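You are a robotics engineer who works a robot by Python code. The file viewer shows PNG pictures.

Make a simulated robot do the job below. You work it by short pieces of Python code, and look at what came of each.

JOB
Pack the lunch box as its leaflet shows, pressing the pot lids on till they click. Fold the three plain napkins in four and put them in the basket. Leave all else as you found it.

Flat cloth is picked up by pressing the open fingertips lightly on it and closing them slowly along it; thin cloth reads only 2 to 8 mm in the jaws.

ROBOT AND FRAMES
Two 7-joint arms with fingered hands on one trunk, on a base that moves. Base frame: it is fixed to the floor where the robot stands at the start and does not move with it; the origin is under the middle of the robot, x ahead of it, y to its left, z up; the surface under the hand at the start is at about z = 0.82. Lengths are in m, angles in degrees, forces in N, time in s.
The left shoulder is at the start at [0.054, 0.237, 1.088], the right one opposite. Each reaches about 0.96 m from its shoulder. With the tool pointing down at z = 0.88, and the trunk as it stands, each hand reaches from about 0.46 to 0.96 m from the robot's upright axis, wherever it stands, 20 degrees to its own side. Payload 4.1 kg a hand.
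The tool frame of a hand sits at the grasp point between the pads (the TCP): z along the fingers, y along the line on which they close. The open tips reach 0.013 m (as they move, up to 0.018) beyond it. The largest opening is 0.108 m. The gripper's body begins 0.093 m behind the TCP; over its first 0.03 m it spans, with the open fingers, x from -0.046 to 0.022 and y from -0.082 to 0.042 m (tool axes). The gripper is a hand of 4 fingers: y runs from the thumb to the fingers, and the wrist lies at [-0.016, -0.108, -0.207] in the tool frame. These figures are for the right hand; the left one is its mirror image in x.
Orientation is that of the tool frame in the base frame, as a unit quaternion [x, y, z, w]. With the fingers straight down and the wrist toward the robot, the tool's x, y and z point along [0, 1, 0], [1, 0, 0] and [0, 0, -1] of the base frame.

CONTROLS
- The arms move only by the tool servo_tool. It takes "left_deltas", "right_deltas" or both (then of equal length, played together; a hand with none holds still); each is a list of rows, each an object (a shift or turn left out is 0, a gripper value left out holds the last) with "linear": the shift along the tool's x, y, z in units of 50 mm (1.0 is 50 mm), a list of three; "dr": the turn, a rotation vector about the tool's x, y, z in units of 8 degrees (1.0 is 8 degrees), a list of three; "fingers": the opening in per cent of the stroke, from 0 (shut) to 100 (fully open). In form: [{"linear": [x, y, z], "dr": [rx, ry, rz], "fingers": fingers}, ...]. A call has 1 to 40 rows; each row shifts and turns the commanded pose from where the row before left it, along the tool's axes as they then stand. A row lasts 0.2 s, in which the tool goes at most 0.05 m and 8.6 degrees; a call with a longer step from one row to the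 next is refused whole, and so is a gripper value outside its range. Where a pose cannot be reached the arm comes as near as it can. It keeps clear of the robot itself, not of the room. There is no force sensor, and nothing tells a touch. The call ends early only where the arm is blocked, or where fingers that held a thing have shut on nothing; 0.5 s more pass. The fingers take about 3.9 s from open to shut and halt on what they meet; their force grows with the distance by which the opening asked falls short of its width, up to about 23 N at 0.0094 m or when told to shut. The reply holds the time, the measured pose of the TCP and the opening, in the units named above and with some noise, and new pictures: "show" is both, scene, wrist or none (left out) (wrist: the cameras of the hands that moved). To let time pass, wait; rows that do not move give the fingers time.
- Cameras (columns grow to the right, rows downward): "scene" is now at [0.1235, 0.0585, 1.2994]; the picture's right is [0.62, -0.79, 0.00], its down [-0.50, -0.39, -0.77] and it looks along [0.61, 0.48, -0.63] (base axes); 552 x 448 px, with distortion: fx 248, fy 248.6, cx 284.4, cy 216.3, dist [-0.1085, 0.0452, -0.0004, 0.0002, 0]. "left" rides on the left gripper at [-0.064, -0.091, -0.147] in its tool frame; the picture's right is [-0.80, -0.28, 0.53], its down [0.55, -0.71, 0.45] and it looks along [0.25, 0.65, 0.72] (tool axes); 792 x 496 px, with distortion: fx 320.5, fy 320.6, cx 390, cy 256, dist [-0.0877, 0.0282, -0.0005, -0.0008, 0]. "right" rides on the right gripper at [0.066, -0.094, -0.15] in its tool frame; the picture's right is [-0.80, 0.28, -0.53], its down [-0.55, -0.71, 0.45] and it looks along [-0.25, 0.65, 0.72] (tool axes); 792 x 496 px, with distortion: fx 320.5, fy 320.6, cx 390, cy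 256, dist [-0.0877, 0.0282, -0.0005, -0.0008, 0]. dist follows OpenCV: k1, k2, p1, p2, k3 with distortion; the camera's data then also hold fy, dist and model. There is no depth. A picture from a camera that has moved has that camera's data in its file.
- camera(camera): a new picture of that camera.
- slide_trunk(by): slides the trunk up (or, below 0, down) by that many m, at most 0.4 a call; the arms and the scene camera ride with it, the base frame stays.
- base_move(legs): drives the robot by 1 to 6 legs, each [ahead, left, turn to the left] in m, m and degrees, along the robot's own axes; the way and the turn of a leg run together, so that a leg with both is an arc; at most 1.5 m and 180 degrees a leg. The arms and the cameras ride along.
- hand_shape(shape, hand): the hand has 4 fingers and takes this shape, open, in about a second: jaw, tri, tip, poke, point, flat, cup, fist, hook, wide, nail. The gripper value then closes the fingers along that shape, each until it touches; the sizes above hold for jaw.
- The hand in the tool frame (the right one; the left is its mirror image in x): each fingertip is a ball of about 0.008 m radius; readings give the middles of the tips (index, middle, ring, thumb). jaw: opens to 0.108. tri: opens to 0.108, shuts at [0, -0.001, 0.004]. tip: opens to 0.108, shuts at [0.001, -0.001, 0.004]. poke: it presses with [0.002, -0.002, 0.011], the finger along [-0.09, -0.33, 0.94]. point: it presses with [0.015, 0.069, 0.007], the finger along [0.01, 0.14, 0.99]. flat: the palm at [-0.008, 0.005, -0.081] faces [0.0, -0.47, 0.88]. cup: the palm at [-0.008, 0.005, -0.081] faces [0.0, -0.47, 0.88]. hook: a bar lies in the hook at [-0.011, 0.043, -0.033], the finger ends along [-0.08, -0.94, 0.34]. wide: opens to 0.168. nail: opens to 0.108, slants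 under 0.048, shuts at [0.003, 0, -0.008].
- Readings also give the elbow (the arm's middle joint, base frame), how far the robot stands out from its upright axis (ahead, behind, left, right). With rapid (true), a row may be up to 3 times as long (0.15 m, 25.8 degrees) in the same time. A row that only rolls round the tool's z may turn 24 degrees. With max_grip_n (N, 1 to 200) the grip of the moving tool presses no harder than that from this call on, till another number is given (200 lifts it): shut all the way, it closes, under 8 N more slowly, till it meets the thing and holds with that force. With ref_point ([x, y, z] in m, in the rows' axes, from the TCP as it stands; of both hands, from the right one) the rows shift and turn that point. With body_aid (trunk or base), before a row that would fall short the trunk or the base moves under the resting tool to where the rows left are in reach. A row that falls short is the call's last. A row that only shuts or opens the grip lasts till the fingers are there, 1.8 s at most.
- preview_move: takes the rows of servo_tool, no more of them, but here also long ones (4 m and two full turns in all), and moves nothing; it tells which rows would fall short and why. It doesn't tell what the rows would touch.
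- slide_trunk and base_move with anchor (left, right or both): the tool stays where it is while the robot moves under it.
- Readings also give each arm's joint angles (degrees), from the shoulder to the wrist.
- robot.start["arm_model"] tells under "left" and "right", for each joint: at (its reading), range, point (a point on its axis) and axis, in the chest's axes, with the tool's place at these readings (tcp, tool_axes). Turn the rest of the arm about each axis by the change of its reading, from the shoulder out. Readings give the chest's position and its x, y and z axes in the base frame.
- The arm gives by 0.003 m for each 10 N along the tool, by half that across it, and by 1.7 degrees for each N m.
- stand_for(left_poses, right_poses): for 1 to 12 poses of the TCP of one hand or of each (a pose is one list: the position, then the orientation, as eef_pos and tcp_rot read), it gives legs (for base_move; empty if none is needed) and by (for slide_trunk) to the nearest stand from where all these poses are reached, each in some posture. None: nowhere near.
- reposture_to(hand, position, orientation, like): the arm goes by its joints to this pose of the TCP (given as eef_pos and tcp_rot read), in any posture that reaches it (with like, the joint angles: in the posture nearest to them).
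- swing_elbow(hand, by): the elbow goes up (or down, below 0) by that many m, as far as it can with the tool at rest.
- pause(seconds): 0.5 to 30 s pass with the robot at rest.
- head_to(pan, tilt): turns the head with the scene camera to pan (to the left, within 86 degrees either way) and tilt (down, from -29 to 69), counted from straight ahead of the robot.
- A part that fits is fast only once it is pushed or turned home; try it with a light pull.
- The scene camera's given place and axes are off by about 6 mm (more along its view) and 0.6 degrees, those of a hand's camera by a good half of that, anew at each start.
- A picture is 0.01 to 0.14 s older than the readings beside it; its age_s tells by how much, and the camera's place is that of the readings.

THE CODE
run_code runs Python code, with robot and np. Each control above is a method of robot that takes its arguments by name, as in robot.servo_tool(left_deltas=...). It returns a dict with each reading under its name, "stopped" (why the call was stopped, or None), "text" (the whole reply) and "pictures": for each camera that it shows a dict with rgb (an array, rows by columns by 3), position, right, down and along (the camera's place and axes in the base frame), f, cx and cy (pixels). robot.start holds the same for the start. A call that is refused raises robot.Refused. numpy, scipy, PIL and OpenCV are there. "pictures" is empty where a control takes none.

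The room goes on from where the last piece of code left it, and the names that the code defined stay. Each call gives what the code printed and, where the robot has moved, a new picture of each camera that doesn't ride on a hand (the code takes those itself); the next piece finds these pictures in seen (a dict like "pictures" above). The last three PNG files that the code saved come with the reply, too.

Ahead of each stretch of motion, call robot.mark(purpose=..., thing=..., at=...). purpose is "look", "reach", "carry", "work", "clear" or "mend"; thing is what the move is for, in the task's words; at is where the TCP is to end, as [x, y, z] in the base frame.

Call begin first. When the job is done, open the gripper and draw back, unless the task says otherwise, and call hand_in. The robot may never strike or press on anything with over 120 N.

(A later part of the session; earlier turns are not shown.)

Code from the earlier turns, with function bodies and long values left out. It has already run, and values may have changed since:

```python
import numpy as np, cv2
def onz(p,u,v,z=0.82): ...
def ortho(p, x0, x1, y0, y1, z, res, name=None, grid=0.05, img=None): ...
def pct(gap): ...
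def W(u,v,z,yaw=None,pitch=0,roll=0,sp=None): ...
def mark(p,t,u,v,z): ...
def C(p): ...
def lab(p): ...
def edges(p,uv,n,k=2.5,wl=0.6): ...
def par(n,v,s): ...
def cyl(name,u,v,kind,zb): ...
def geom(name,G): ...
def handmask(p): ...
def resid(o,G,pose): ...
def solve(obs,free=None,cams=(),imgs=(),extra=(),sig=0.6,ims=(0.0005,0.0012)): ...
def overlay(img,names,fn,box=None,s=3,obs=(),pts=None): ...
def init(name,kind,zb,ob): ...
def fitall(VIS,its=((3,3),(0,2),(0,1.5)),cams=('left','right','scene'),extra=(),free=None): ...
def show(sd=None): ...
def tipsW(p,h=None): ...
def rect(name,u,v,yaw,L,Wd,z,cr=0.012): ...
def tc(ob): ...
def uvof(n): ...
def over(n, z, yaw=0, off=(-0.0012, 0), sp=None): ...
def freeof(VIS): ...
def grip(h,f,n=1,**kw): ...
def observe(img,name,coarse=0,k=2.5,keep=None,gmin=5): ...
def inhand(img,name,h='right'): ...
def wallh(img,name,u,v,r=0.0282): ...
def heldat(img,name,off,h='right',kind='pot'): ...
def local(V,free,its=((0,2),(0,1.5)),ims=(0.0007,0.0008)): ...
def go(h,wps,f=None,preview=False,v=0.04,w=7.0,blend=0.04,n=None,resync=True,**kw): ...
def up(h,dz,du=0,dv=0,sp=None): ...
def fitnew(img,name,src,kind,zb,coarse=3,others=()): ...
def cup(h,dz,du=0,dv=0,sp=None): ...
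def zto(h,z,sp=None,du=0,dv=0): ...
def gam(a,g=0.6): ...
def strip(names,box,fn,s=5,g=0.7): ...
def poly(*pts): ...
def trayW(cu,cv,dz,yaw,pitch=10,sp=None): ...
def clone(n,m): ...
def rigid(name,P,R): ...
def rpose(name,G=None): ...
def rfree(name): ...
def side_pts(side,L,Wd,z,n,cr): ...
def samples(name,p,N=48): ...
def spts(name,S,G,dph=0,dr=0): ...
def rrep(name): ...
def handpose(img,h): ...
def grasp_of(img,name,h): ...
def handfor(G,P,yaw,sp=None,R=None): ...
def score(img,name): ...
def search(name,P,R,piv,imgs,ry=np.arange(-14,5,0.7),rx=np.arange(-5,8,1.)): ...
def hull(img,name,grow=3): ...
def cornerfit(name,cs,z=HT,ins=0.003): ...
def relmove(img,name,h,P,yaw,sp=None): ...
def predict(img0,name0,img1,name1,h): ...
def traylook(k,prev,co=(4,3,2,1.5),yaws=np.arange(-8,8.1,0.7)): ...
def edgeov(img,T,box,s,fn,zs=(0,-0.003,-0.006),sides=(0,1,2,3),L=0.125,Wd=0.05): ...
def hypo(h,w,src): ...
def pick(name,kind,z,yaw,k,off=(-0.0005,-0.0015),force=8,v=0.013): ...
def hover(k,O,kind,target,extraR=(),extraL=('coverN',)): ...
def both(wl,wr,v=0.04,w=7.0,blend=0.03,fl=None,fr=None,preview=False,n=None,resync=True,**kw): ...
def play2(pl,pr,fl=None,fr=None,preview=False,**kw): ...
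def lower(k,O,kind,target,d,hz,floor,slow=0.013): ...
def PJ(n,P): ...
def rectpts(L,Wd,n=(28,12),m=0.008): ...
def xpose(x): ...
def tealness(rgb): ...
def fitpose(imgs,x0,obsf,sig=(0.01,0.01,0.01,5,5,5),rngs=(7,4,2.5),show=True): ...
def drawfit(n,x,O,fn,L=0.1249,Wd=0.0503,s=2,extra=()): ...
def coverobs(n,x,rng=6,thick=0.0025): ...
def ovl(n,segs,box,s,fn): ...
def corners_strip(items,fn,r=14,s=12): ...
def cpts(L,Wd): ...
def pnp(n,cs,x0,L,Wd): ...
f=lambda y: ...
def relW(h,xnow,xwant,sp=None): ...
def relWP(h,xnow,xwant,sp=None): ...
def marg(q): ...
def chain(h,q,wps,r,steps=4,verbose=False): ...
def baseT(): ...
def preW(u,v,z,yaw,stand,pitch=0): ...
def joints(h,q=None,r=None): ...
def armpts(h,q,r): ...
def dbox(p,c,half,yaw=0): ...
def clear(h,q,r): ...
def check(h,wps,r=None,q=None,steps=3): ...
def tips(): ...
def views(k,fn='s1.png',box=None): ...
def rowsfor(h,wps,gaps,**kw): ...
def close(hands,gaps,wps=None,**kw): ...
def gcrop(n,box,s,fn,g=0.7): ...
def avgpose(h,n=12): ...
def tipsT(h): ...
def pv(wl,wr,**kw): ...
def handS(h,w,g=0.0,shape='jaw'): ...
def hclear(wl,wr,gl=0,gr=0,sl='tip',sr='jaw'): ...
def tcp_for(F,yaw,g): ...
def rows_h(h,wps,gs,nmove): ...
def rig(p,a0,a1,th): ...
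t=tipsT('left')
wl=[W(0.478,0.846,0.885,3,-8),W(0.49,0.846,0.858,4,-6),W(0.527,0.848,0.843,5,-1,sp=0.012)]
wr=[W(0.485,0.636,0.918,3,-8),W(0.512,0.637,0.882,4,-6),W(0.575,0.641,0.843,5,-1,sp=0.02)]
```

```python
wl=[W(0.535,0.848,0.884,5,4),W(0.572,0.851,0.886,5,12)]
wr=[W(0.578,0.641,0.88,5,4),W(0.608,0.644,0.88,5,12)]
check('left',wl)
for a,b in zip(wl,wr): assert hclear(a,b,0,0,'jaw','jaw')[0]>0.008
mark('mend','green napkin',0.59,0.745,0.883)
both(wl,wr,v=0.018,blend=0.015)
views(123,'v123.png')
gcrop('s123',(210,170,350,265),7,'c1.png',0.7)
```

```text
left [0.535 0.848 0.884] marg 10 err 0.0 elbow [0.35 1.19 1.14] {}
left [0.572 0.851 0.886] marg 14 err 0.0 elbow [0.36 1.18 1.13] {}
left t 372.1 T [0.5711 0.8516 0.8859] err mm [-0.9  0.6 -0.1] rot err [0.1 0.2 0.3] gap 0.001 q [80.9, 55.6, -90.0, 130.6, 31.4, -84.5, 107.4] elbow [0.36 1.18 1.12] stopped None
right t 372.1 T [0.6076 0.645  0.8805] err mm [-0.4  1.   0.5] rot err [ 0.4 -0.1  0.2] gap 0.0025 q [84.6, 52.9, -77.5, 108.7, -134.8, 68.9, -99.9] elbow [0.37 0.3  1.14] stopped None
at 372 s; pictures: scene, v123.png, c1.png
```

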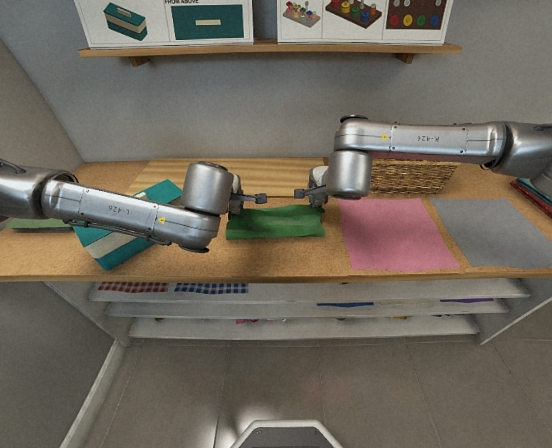

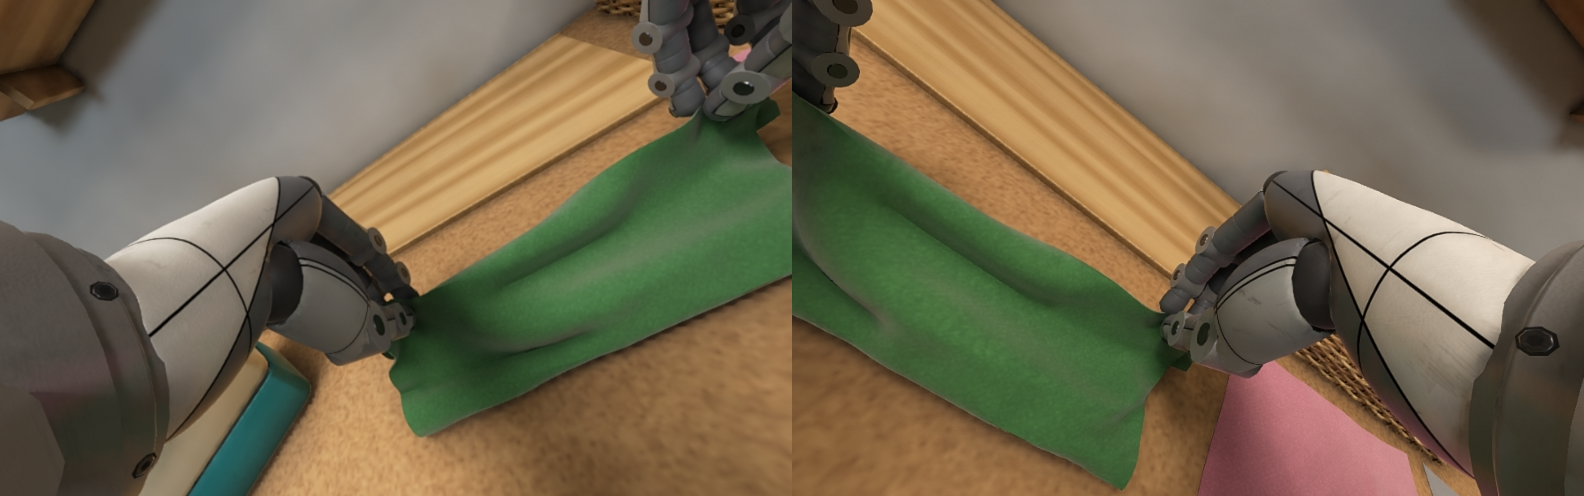

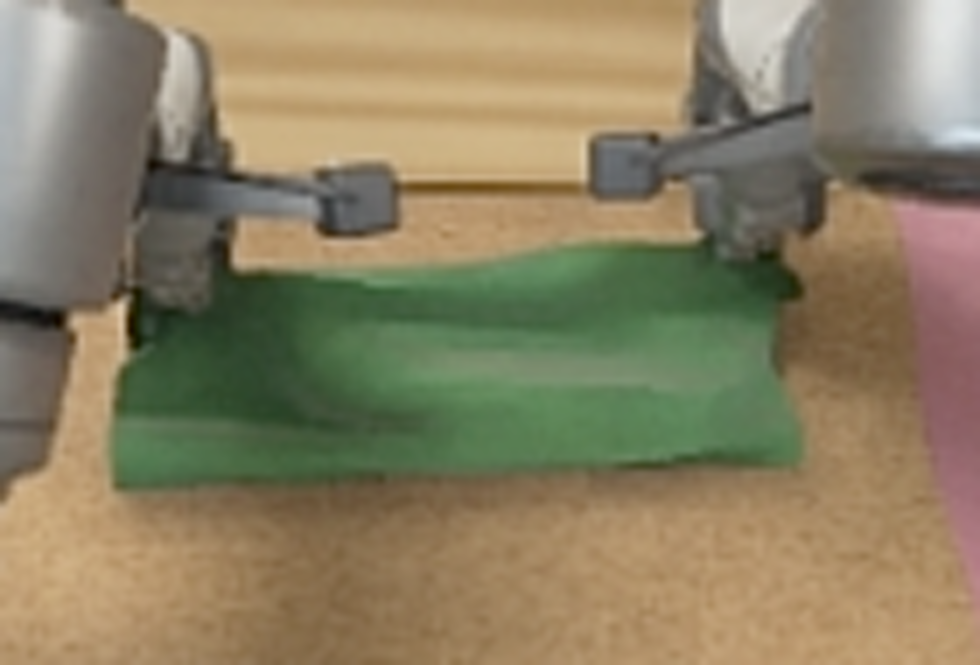

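```python
gcrop('a123',(700,70,792,190),7,'c1.png',0.55)
gcrop('b123',(340,290,440,410),7,'c2.png',0.55)
gcrop('a123',(350,280,460,450),6,'c3.png',0.55)
tc([('a123',778,112),('b123',396,368),('s123',324.5,212)])
tc([('a123',390,347),('s123',229,219)])
print(onz(C('a123'),422,437,0.822),onz(C('b123'),330,490,0.822),onz(C('s123'),226.5,240,0.822),onz(C('s123'),324.5,236.5,0.822))
print(tipsT('left'),tipsT('right'))
```

```text
[0.6115 0.6138 0.8396] [array([-2. ,  1.1]), array([-2.2,  2.7]), array([ 0.3, -0.8])]
[0.5803 0.8786 0.8444] [array([3.1, 1.9]), array([-0.5, -0.8])]
[0.52477791 0.87824452 0.822     ] [0.53756597 0.6219681  0.822     ] [0.52141351 0.87801565 0.822     ] [0.53147044 0.62278972 0.822     ]
[[0.5831 0.8427 0.8829]
 [0.5788 0.8612 0.8844]
 [0.5714 0.8788 0.8868]
 [0.5696 0.8502 0.8841]] [[0.6176 0.6539 0.8786]
 [0.6174 0.6369 0.8782]
 [0.6153 0.619  0.8816]
 [0.6026 0.647  0.8778]]
at 372 s; pictures: c1.png, c2.png, c3.png
```

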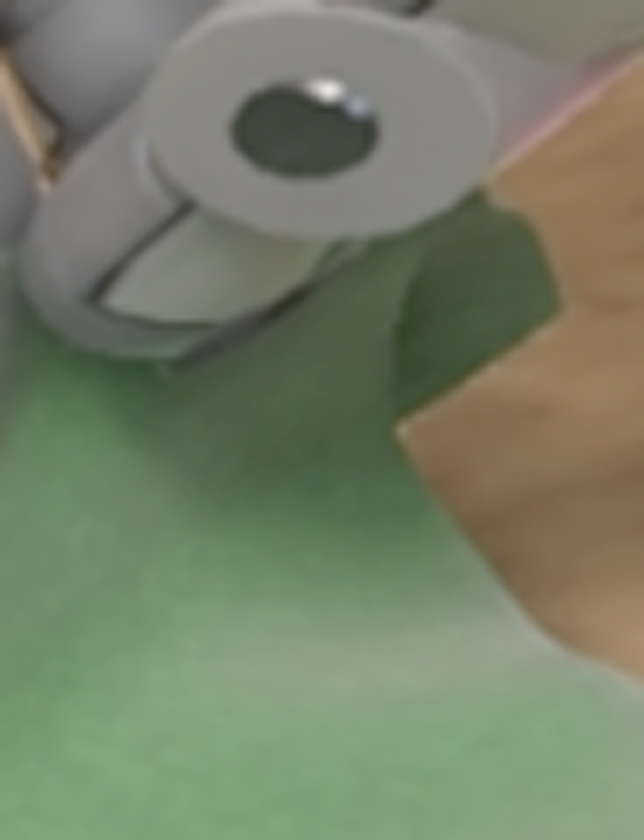

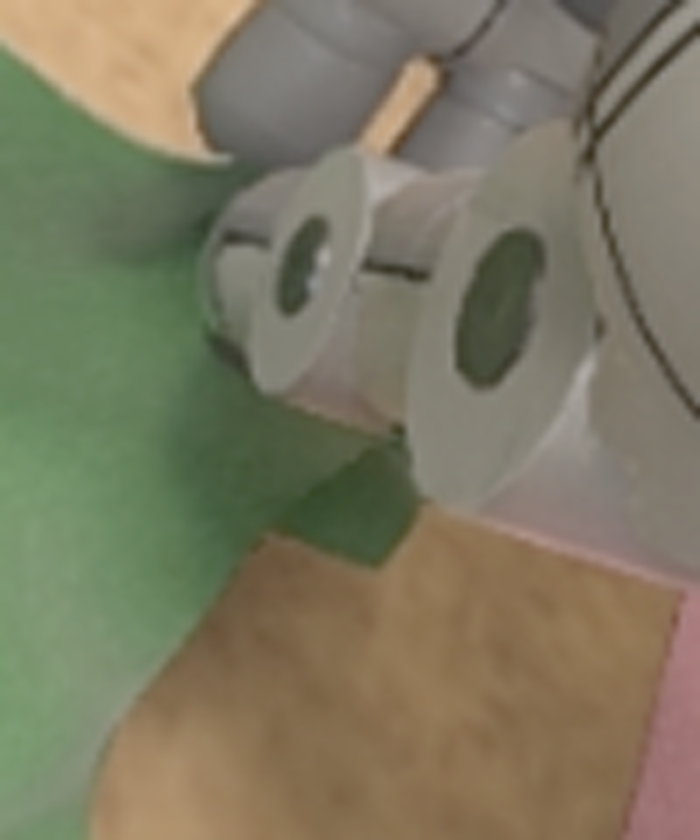

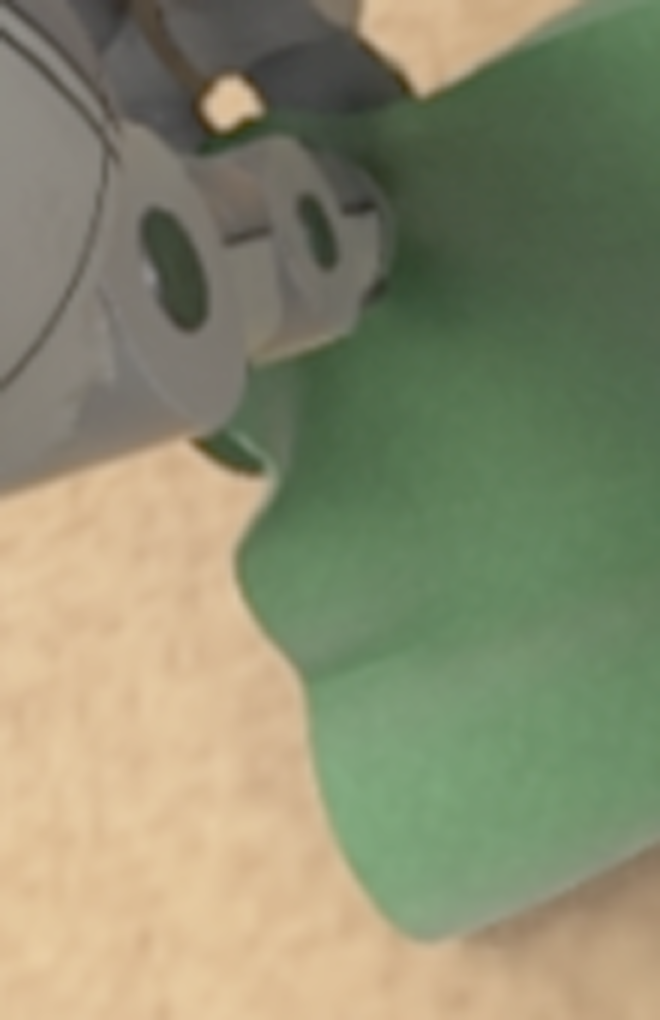

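```python
wl=[W(0.567,0.851,0.868,5,10),W(0.542,0.849,0.851,5,5),W(0.522,0.847,0.843,5,2)]
wr=[W(0.604,0.644,0.864,5,10),W(0.585,0.642,0.85,5,5),W(0.569,0.641,0.843,5,2)]
check('left',wl)
mark('mend','green napkin',0.545,0.745,0.843)
both(wl,wr,v=0.012,blend=0.01)
views(124,'v124.png')
ortho(C('a124'),0.44,0.69,0.55,0.92,0.821,0.0004,'oa.png',0.05)
ortho(C('b124'),0.44,0.69,0.55,0.92,0.821,0.0004,'ob.png',0.05)
```

```text
left [0.567 0.851 0.868] marg 14 err 0.0 elbow [0.36 1.18 1.11] {}
left [0.542 0.849 0.851] marg 12 err 0.0 elbow [0.36 1.18 1.11] {}
left [0.522 0.847 0.843] marg 10 err 0.0 elbow [0.36 1.19 1.11] {}
left t 374.3 T [0.5227 0.8466 0.843 ] err mm [ 0.7 -0.4  0. ] rot err [ 0.2 -0.2 -0.2] gap 0.001 q [77.8, 54.9, -89.5, 133.9, 37.6, -84.8, 107.9] elbow [0.35 1.19 1.1 ] stopped None
right t 374.3 T [0.569  0.6404 0.8425] err mm [-0.  -0.6 -0.5] rot err [-0.1  0.  -0.3] gap 0.0025 q [83.0, 52.3, -78.9, 108.1, -126.7, 70.1, -102.5] elbow [0.37 0.3  1.13] stopped None
at 374 s; pictures: scene, v124.png, oa.png, ob.png
```

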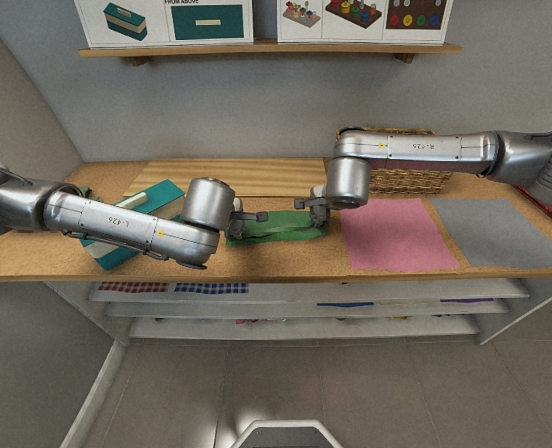

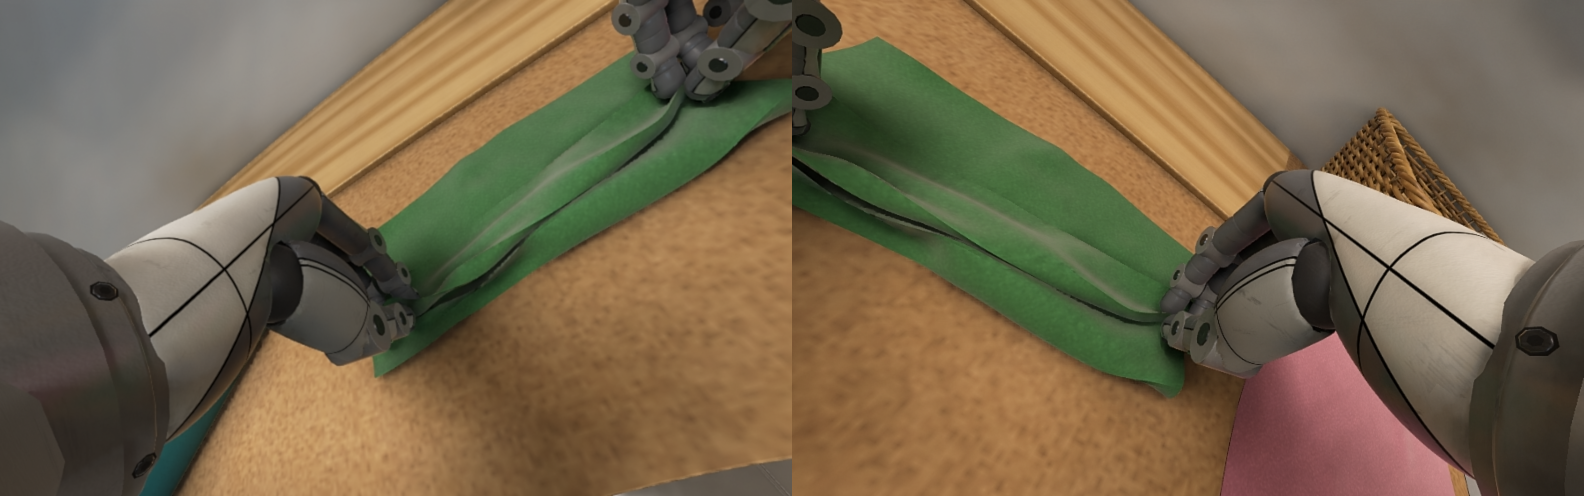

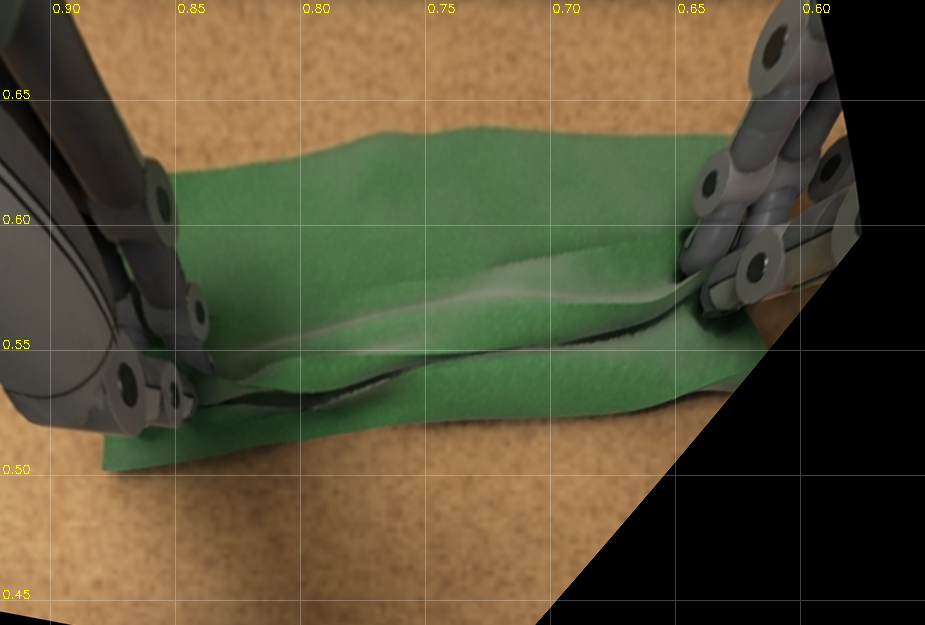

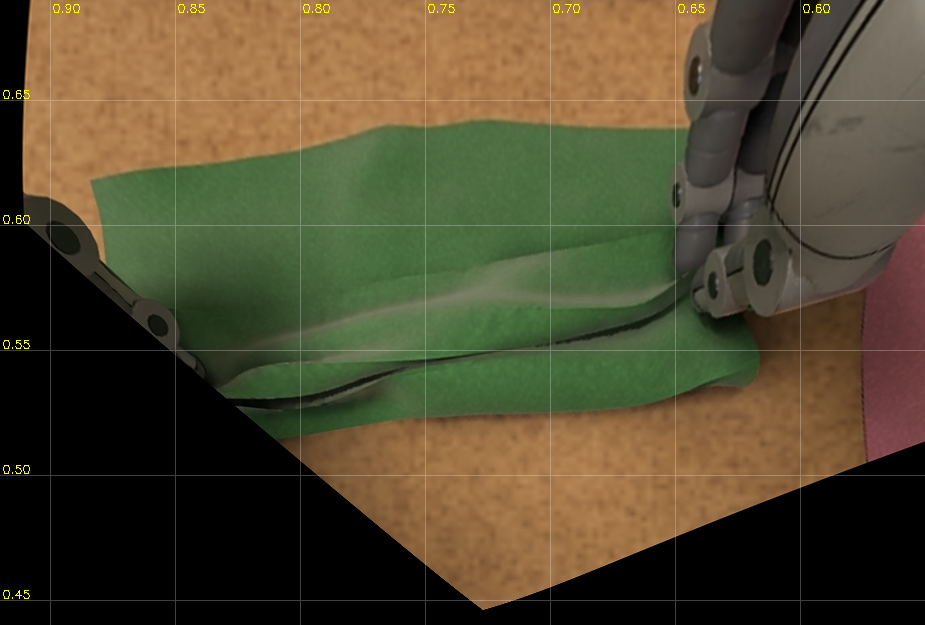

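```python
wl=[W(0.56,0.849,0.885,4,4),W(0.66,0.853,0.94,3,6),W(0.812,0.858,0.962,2,10),W(0.836,0.859,0.885,2,12),W(0.83,0.859,0.866,2,10,sp=0.012)]
wr=[W(0.595,0.643,0.885,4,4),W(0.685,0.647,0.945,3,6),W(0.835,0.652,0.97,2,10),W(0.86,0.653,0.88,2,12),W(0.855,0.653,0.862,2,10,sp=0.012)]
check('left',wl);check('right',wr)
print([hclear(a,b,0,0,'jaw','jaw') for a,b in zip(wl,wr)])
both(wl,wr,v=0.03,preview=True);
```

```text
left [0.56  0.849 0.885] marg 14 err 0.0 elbow [0.35 1.19 1.13] {}
left [0.66  0.853 0.94 ] marg 32 err 0.0 elbow [0.37 1.16 1.16] {}
left [0.812 0.858 0.962] marg 57 err 0.0 elbow [0.4  1.09 1.15] {'shelf': np.float64(0.077)}
left [0.836 0.859 0.885] marg 60 err 0.0 elbow [0.41 1.07 1.1 ] {}
left [0.83  0.859 0.866] marg 59 err 0.0 elbow [0.41 1.07 1.09] {}
right [0.595 0.643 0.885] marg 40 err 0.0 elbow [0.38 0.31 1.15] {}
right [0.685 0.647 0.945] marg 46 err 0.0 elbow [0.39 0.34 1.17] {}
right [0.835 0.652 0.97 ] marg 28 err 0.0 elbow [0.42 0.44 1.15] {'shelf': np.float64(0.042)}
right [0.86  0.653 0.88 ] marg 27 err 0.0 elbow [0.43 0.46 1.1 ] {'basket': np.float64(0.071)}
right [0.855 0.653 0.862] marg 25 err 0.0 elbow [0.43 0.47 1.09] {'basket': np.float64(0.061)}
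[(0.027, 0, 0), (0.025, 0, 0), (0.025, 0, 0), (0.025, 0, 0), (0.025, 0, 0)]
['every row is in reach', 'left fingertips at the last pose, as now bent (base frame): [[0.693, 0.974, 0.863], [0.687, 0.993, 0.864], [0.678, 1.009, 0.867], [0.679, 0.98, 0.865]]']
at 374 s; pictures: scene
```

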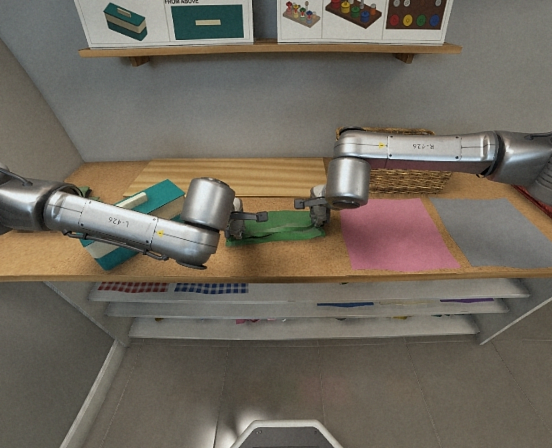

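```python
wl=[W(0.56,0.849,0.885,4,4),W(0.66,0.853,0.93,3,8),W(0.818,0.858,0.945,2,14),W(0.842,0.859,0.885,2,14)]
wr=[W(0.595,0.643,0.885,4,4),W(0.685,0.647,0.935,3,8),W(0.843,0.652,0.95,2,14),W(0.868,0.653,0.88,2,14)]
check('right',wr)
mark('mend','green napkin',0.855,0.755,0.88)
both(wl,wr,v=0.028)
views(125,'v125.png')
ortho(C('s125'),0.55,0.95,0.52,0.97,0.823,0.0005,'o1.png',0.05)
```

```text
right [0.595 0.643 0.885] marg 40 err 0.0 elbow [0.38 0.31 1.15] {}
right [0.685 0.647 0.935] marg 43 err 0.0 elbow [0.39 0.33 1.16] {}
right [0.843 0.652 0.95 ] marg 33 err 0.0 elbow [0.42 0.43 1.14] {'shelf': np.float64(0.051)}
right [0.868 0.653 0.88 ] marg 28 err 0.0 elbow [0.43 0.47 1.09] {'basket': np.float64(0.068)}
left t 378.1 T [0.8421 0.859  0.8852] err mm [0.1 0.  0.2] rot err [-0.1 -0.2 -0. ] gap 0.001 q [83.3, 37.2, -86.1, 71.2, 43.3, -51.4, 75.8] elbow [0.41 1.08 1.09] stopped None
right t 378.1 T [0.869  0.6537 0.8798] err mm [ 1.   0.7 -0.2] rot err [-0.1  0.1  0.2] gap 0.0024 q [86.2, 26.7, -72.9, 36.2, -117.6, 43.9, -143.8] elbow [0.43 0.46 1.1 ] stopped None
at 378 s; pictures: scene, v125.png, o1.png
```

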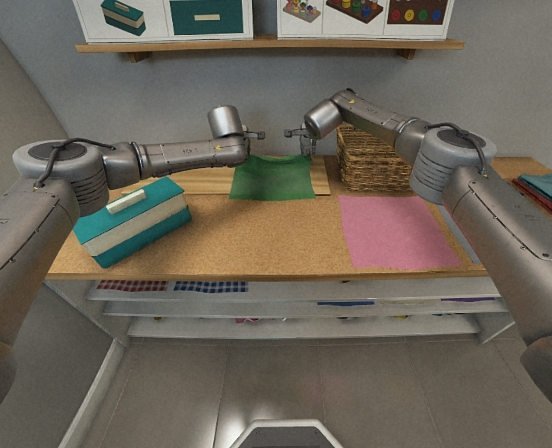

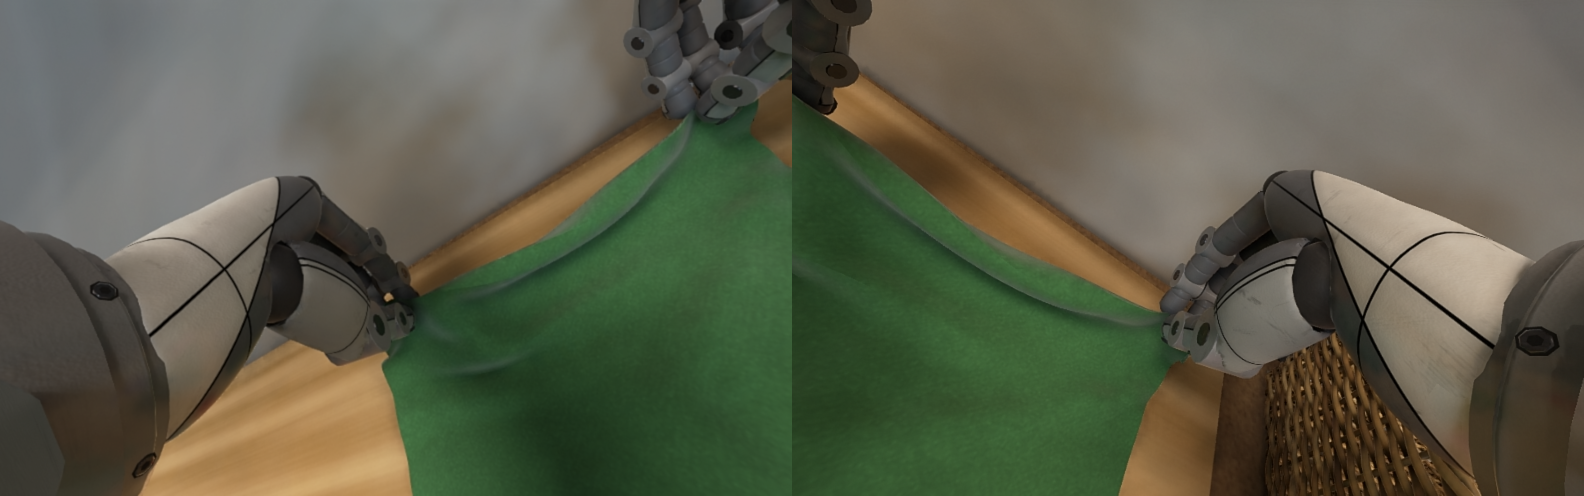

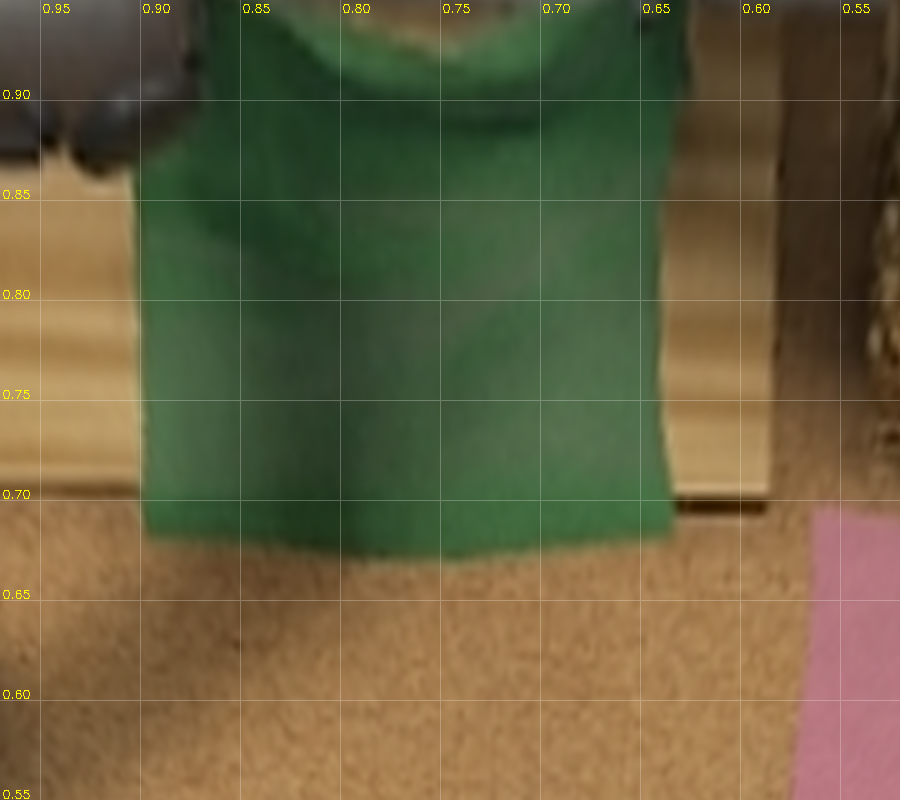

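```python
both([W(0.854,0.862,0.856,2,14)],[W(0.879,0.656,0.856,2,14)],v=0.012)
close(['left','right'],[0.015,0.03,0.044],wps={'left':[cup('left',0.012,0.008)],'right':[cup('right',0.012,0.006)]})
wl=[W(0.852,0.865,0.89,1,10),W(0.815,0.868,0.885,0,1)]
wr=[W(0.872,0.66,0.89,1,10),W(0.815,0.668,0.885,0,1)]
check('left',wl);check('right',wr)
both(wl,wr,v=0.02)
views(126,'v126.png')
ortho(C('s126'),0.62,0.97,0.52,0.97,0.827,0.0005,'o1.png',0.05)
```

```text
left t 380.3 T [0.8541 0.862  0.8555] err mm [ 0.1 -0.  -0.5] rot err [-0.1 -0.1 -0. ] gap 0.001 q [81.7, 34.7, -87.9, 65.9, 42.5, -47.5, 76.0] elbow [0.41 1.06 1.08] stopped None
right t 380.3 T [0.8791 0.6552 0.856 ] err mm [ 0.1 -0.8  0. ] rot err [-0.1 -0.   0.2] gap 0.0024 q [84.7, 23.1, -72.0, 29.3, -116.6, 40.5, -147.8] elbow [0.43 0.48 1.08] stopped None
left t 381.4 T [0.8623 0.8621 0.8676] err mm [ 0.3  0.1 -0.4] rot err [-0.1 -0.2 -0. ] gap 0.0257 q [82.8, 33.8, -87.5, 63.6, 44.8, -47.1, 73.5] elbow [0.41 1.06 1.08] stopped None
right t 381.4 T [0.8857 0.6556 0.8683] err mm [ 0.7 -0.4  0.3] rot err [-0.1  0.1  0.2] gap 0.0269 q [85.6, 21.7, -70.5, 25.4, -114.8, 40.6, -151.7] elbow [0.43 0.49 1.08] stopped None
left [0.852 0.865 0.89 ] marg 58 err 0.0 elbow [0.42 1.06 1.1 ] {}
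left [0.815 0.868 0.885] marg 59 err 0.0 elbow [0.41 1.07 1.11] {'shelf': np.float64(0.077)}
right [0.872 0.66  0.89 ] marg 19 err 0.0 elbow [0.43 0.5  1.1 ] {'shelf': np.float64(0.069)}
right [0.815 0.668 0.885] marg 27 err 0.0 elbow [0.43 0.46 1.11] {'shelf': np.float64(0.065)}
left t 384.0 T [0.8148 0.8679 0.8852] err mm [-0.2 -0.1  0.2] rot err [-0.1  0.2 -0.1] gap 0.0427 q [86.6, 37.5, -84.6, 69.0, 64.2, -56.6, 60.1] elbow [0.41 1.07 1.11] stopped None
right t 384.0 T [0.8145 0.6688 0.8842] err mm [-0.5  0.8 -0.8] rot err [-0.1  0.   0. ] gap 0.0435 q [88.0, 27.5, -72.2, 40.3, -111.1, 58.8, -144.0] elbow [0.43 0.46 1.11] stopped None
at 384 s; pictures: scene, v126.png, o1.png
```

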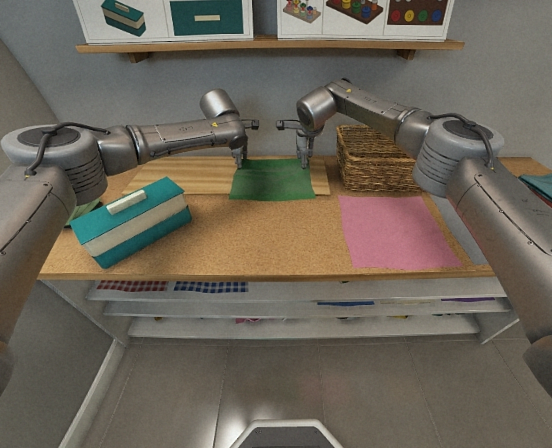

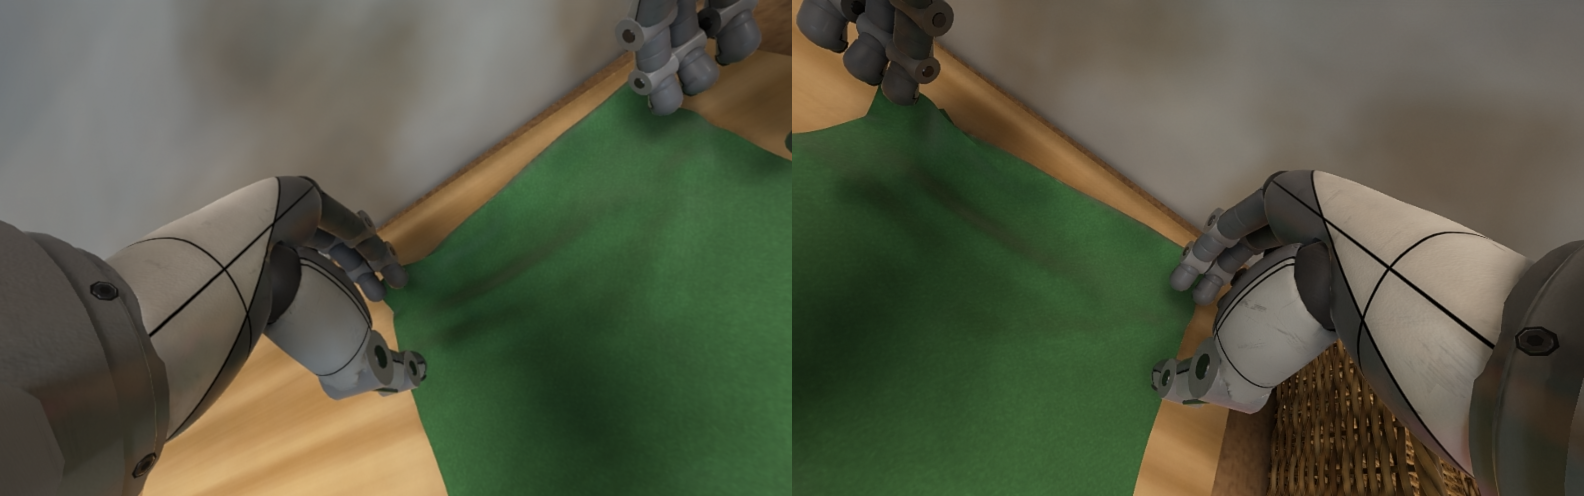

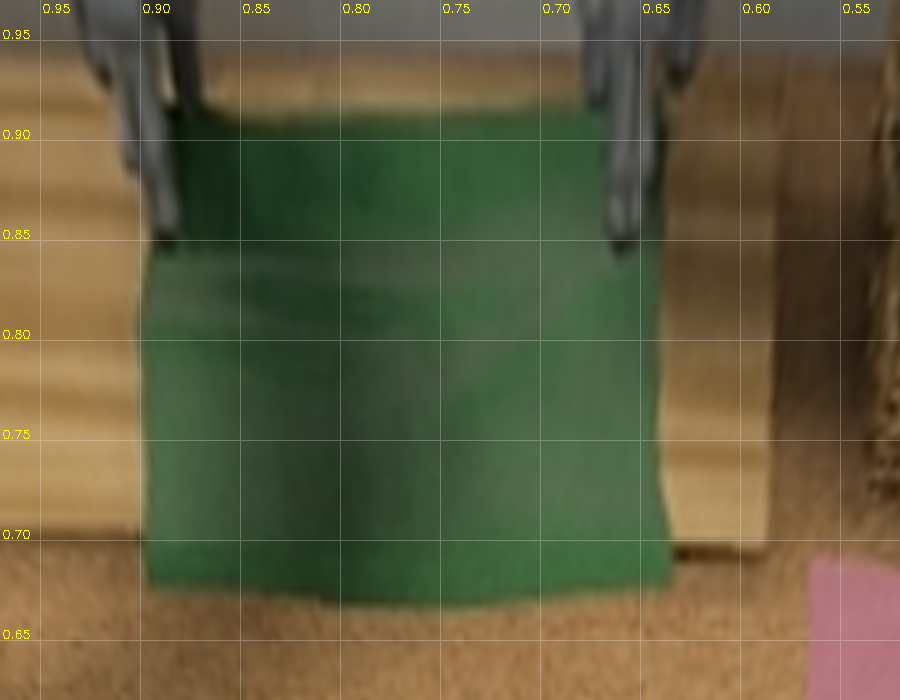

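```python
def tipd(h):
    t=tipsT(h); return t, np.linalg.norm(t[:2]-t[3],axis=1).round(4)
mark('reach','green napkin',0.82,0.77,0.84)
wl=[W(0.819,0.871,0.852,0,1),W(0.819,0.871,0.840,0,1,sp=0.005)]
wr=[W(0.821,0.669,0.852,0,1),W(0.821,0.669,0.840,0,1,sp=0.005)]
both(wl,wr,v=0.018,fl=pct(0.044),fr=pct(0.044))
print(tipsT('left'));print(tipsT('right'))
views(127,'v127.png')
```

```text
left t 385.5 T [0.8191 0.8711 0.8422] err mm [0.1 0.1 2.2] rot err [-0.1  0.2 -0.1] gap 0.0431 q [83.9, 35.6, -86.6, 66.0, 62.5, -52.8, 60.7] elbow [0.41 1.06 1.09] stopped None
right t 385.5 T [0.8209 0.6695 0.8419] err mm [-0.1  0.5  1.9] rot err [-0.1  0.   0. ] gap 0.0437 q [85.4, 24.5, -72.7, 35.6, -111.7, 54.8, -145.6] elbow [0.43 0.48 1.09] stopped None
[[0.8482 0.8617 0.8383]
 [0.8481 0.8804 0.8395]
 [0.8496 0.8979 0.8424]
 [0.7886 0.8731 0.8379]]
[[0.8508 0.679  0.8387]
 [0.8504 0.6596 0.8384]
 [0.8501 0.6418 0.8424]
 [0.7907 0.6672 0.8377]]
at 385 s; pictures: scene, v127.png
```

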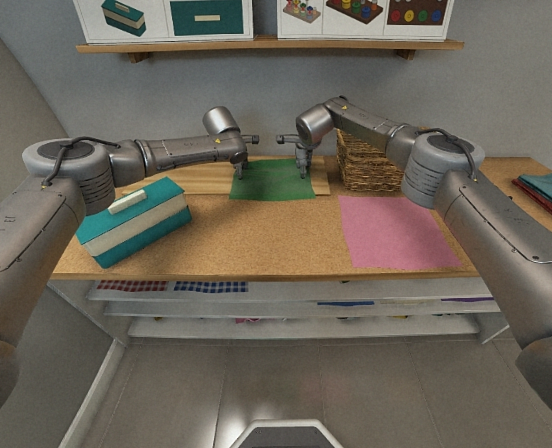

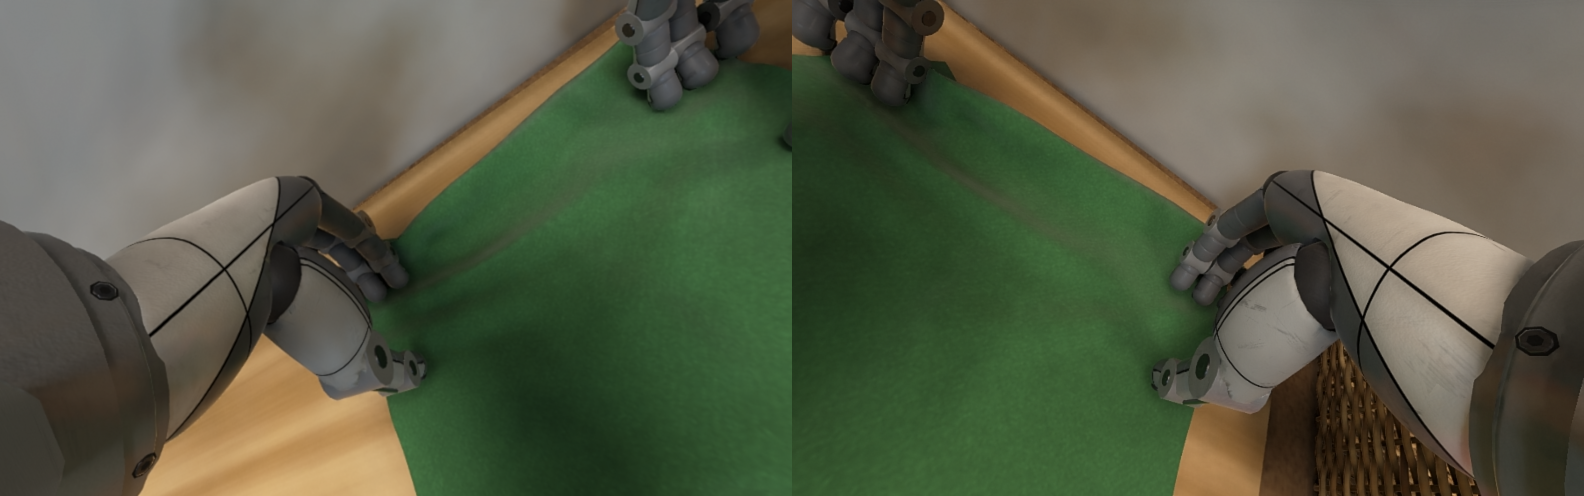

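```python
GAPS=[0.040,0.036,0.032,0.028,0.024,0.020,0.016,0.012,0.008,0.004,0,0]
mark('work','green napkin',0.82,0.77,0.84)
close(['left','right'],GAPS)
print(tipd('left'),tipd('right'))
views(128,'v128.png')
ortho(C('s128'),0.62,0.97,0.52,0.97,0.827,0.0005,'o1.png',0.05)
```

```text
left t 389.3 T [0.8194 0.8715 0.8411] err mm [0.4 0.5 1.1] rot err [-0.2  0.1 -0.1] gap 0.0074 q [83.8, 35.6, -86.7, 66.2, 62.2, -52.6, 61.0] elbow [0.41 1.06 1.09] stopped None
right t 389.3 T [0.8212 0.6698 0.8409] err mm [0.2 0.8 0.9] rot err [-0.1 -0.1  0. ] gap 0.007 q [85.3, 24.5, -72.7, 35.7, -111.8, 54.7, -145.4] elbow [0.43 0.47 1.09] stopped None
(array([[0.8297, 0.8616, 0.8373],
       [0.8274, 0.8822, 0.8383],
       [0.8264, 0.8993, 0.8412],
       [0.818 , 0.869 , 0.8407]]), array([0.0143, 0.0164])) (array([[0.8327, 0.6779, 0.8367],
       [0.8305, 0.66  , 0.838 ],
       [0.8286, 0.643 , 0.8413],
       [0.8183, 0.6711, 0.8414]]), array([0.0166, 0.0168]))
at 389 s; pictures: scene, v128.png, o1.png
```

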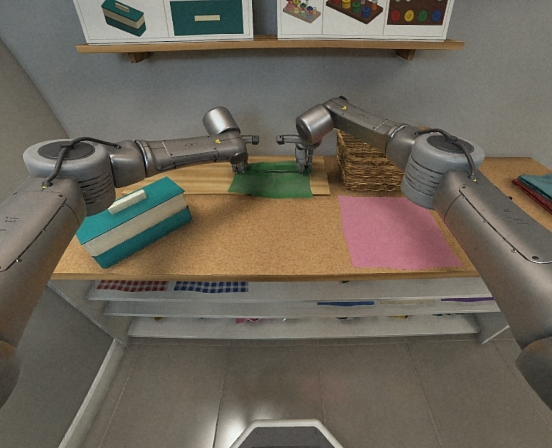

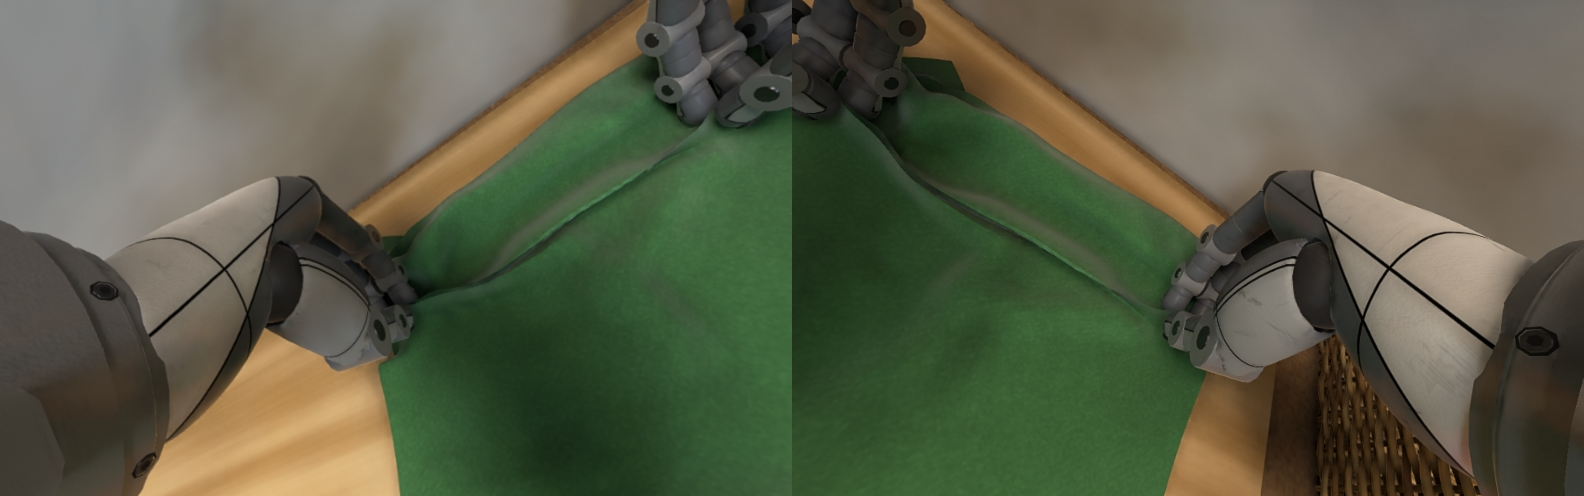

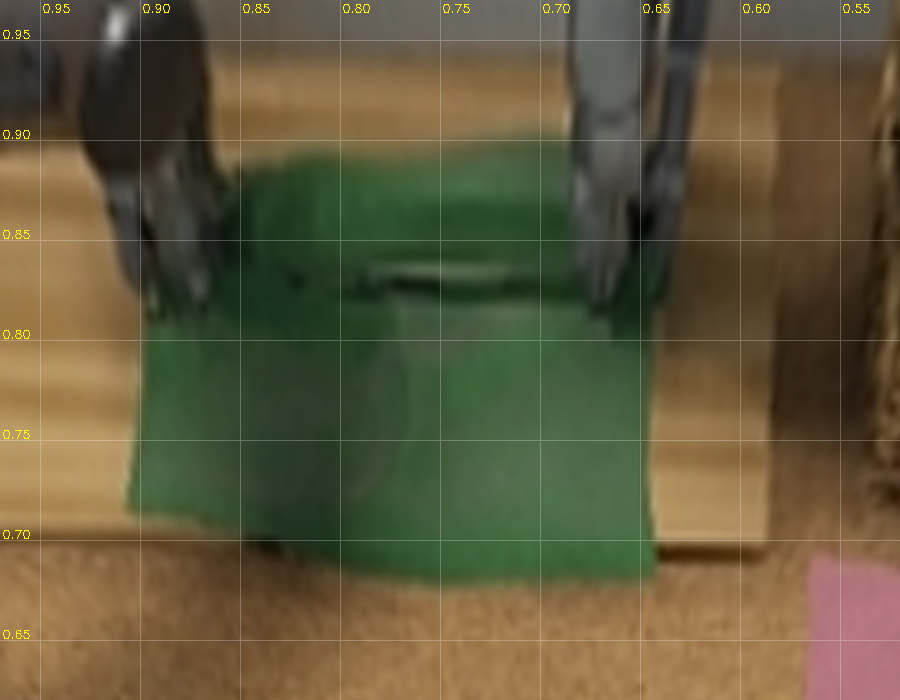

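```python
wl=[W(0.817,0.871,0.865,0,1,sp=0.015),W(0.79,0.868,0.94,0,3),W(0.745,0.864,0.99,0,0)]
wr=[W(0.819,0.669,0.865,0,1,sp=0.015),W(0.79,0.664,0.94,0,3),W(0.745,0.658,0.99,0,0)]
check('right',wr)
mark('work','green napkin',0.745,0.76,0.99)
both(wl,wr,v=0.028)
views(129,'v129.png')
gcrop('s129',(210,110,350,215),7,'c1.png',0.7)
```

```text
right [0.819 0.669 0.865] marg 26 err 0.0 elbow [0.43 0.47 1.1 ] {'shelf': np.float64(0.079)}
right [0.79  0.664 0.94 ] marg 34 err 0.0 elbow [0.42 0.43 1.14] {'shelf': np.float64(0.06)}
right [0.745 0.658 0.99 ] marg 37 err 0.0 elbow [0.41 0.4  1.17] {}
left t 391.4 T [0.7444 0.8624 0.9885] err mm [-0.6 -1.6 -1.5] rot err [0.4 0.1 0.2] gap 0.0064 q [94.2, 47.7, -82.0, 88.3, 68.4, -68.3, 66.6] elbow [0.38 1.12 1.18] stopped None
right t 391.4 T [0.7446 0.6574 0.9897] err mm [-0.4 -0.6 -0.3] rot err [ 0.3  0.  -0.5] gap 0.0068 q [94.0, 39.8, -70.6, 62.3, -109.1, 71.6, -134.3] elbow [0.41 0.4  1.17] stopped None
at 393 s; pictures: scene, v129.png, c1.png
```

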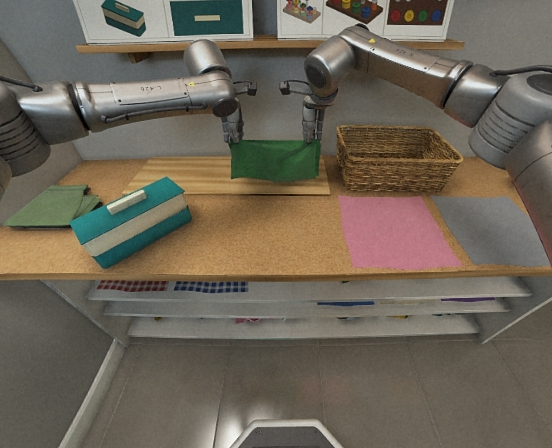

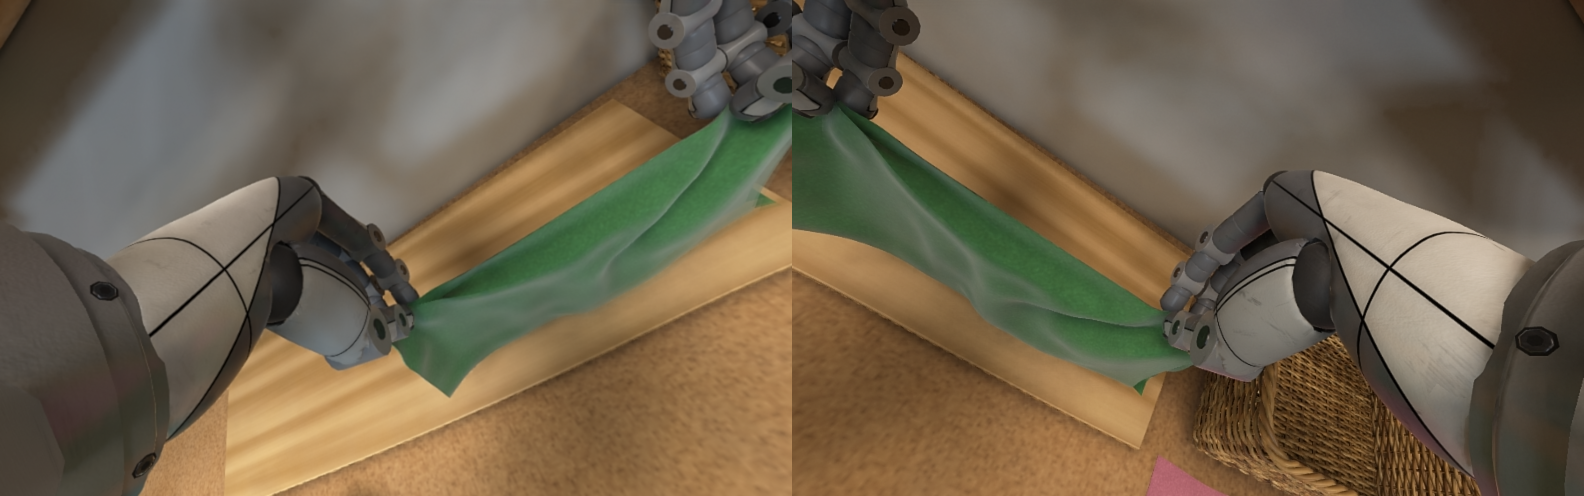

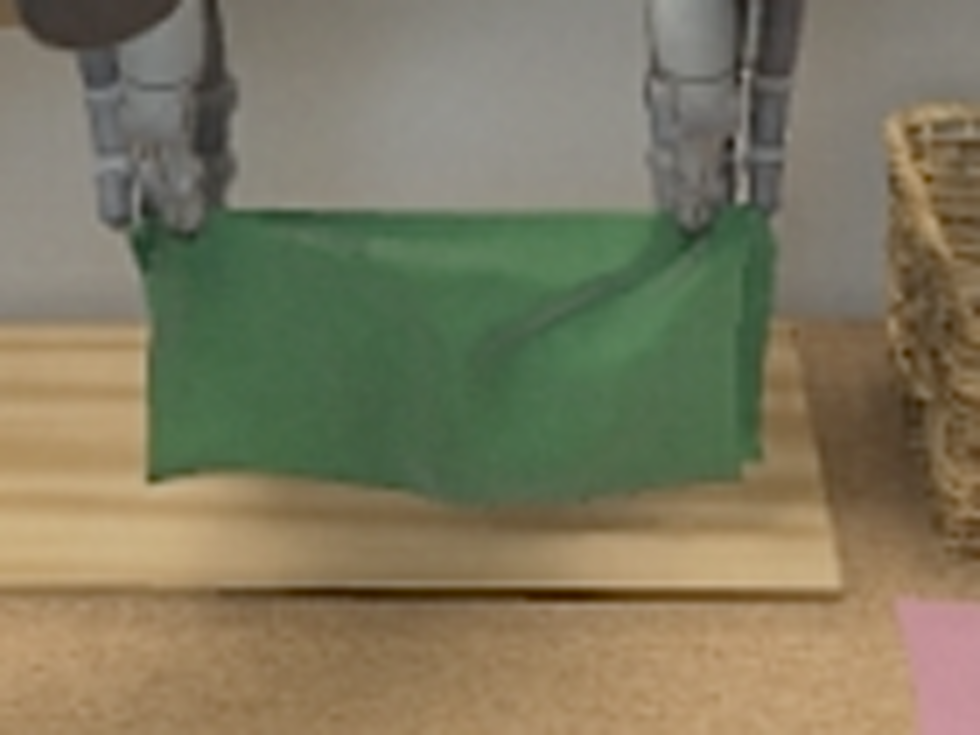

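```python
wl=[W(0.56,0.86,0.865,0,-2),W(0.50,0.86,0.843,0,-4,sp=0.02)]
wr=[W(0.56,0.653,0.865,0,-2),W(0.50,0.653,0.843,0,-4,sp=0.02)]
check('left',wl)
mark('work','green napkin',0.50,0.756,0.843)
both(wl,wr,v=0.028)
views(130,'v130.png')
ortho(C('a130'),0.44,0.69,0.55,0.92,0.821,0.0004,'oa.png',0.05)
ortho(C('b130'),0.44,0.69,0.55,0.92,0.821,0.0004,'ob.png',0.05)
```

```text
left [0.56  0.86  0.865] marg 17 err 0.0 elbow [0.35 1.2  1.12] {}
left [0.5   0.86  0.843] marg 8 err 0.0 elbow [0.34 1.21 1.11] {}
left t 395.9 T [0.5    0.8597 0.8434] err mm [ 0.  -0.3  0.4] rot err [-0.2 -0.1 -0.1] gap 0.0032 q [80.1, 59.9, -89.1, 136.6, 45.6, -78.5, 101.7] elbow [0.34 1.21 1.12] stopped None
right t 395.9 T [0.4994 0.6517 0.8423] err mm [-0.6 -1.3 -0.7] rot err [ 0.1 -0.   0.2] gap 0.0068 q [83.7, 51.2, -76.9, 115.9, -121.3, 80.1, -93.8] elbow [0.38 0.31 1.13] stopped None
at 396 s; pictures: scene, v130.png, oa.png, ob.png
```

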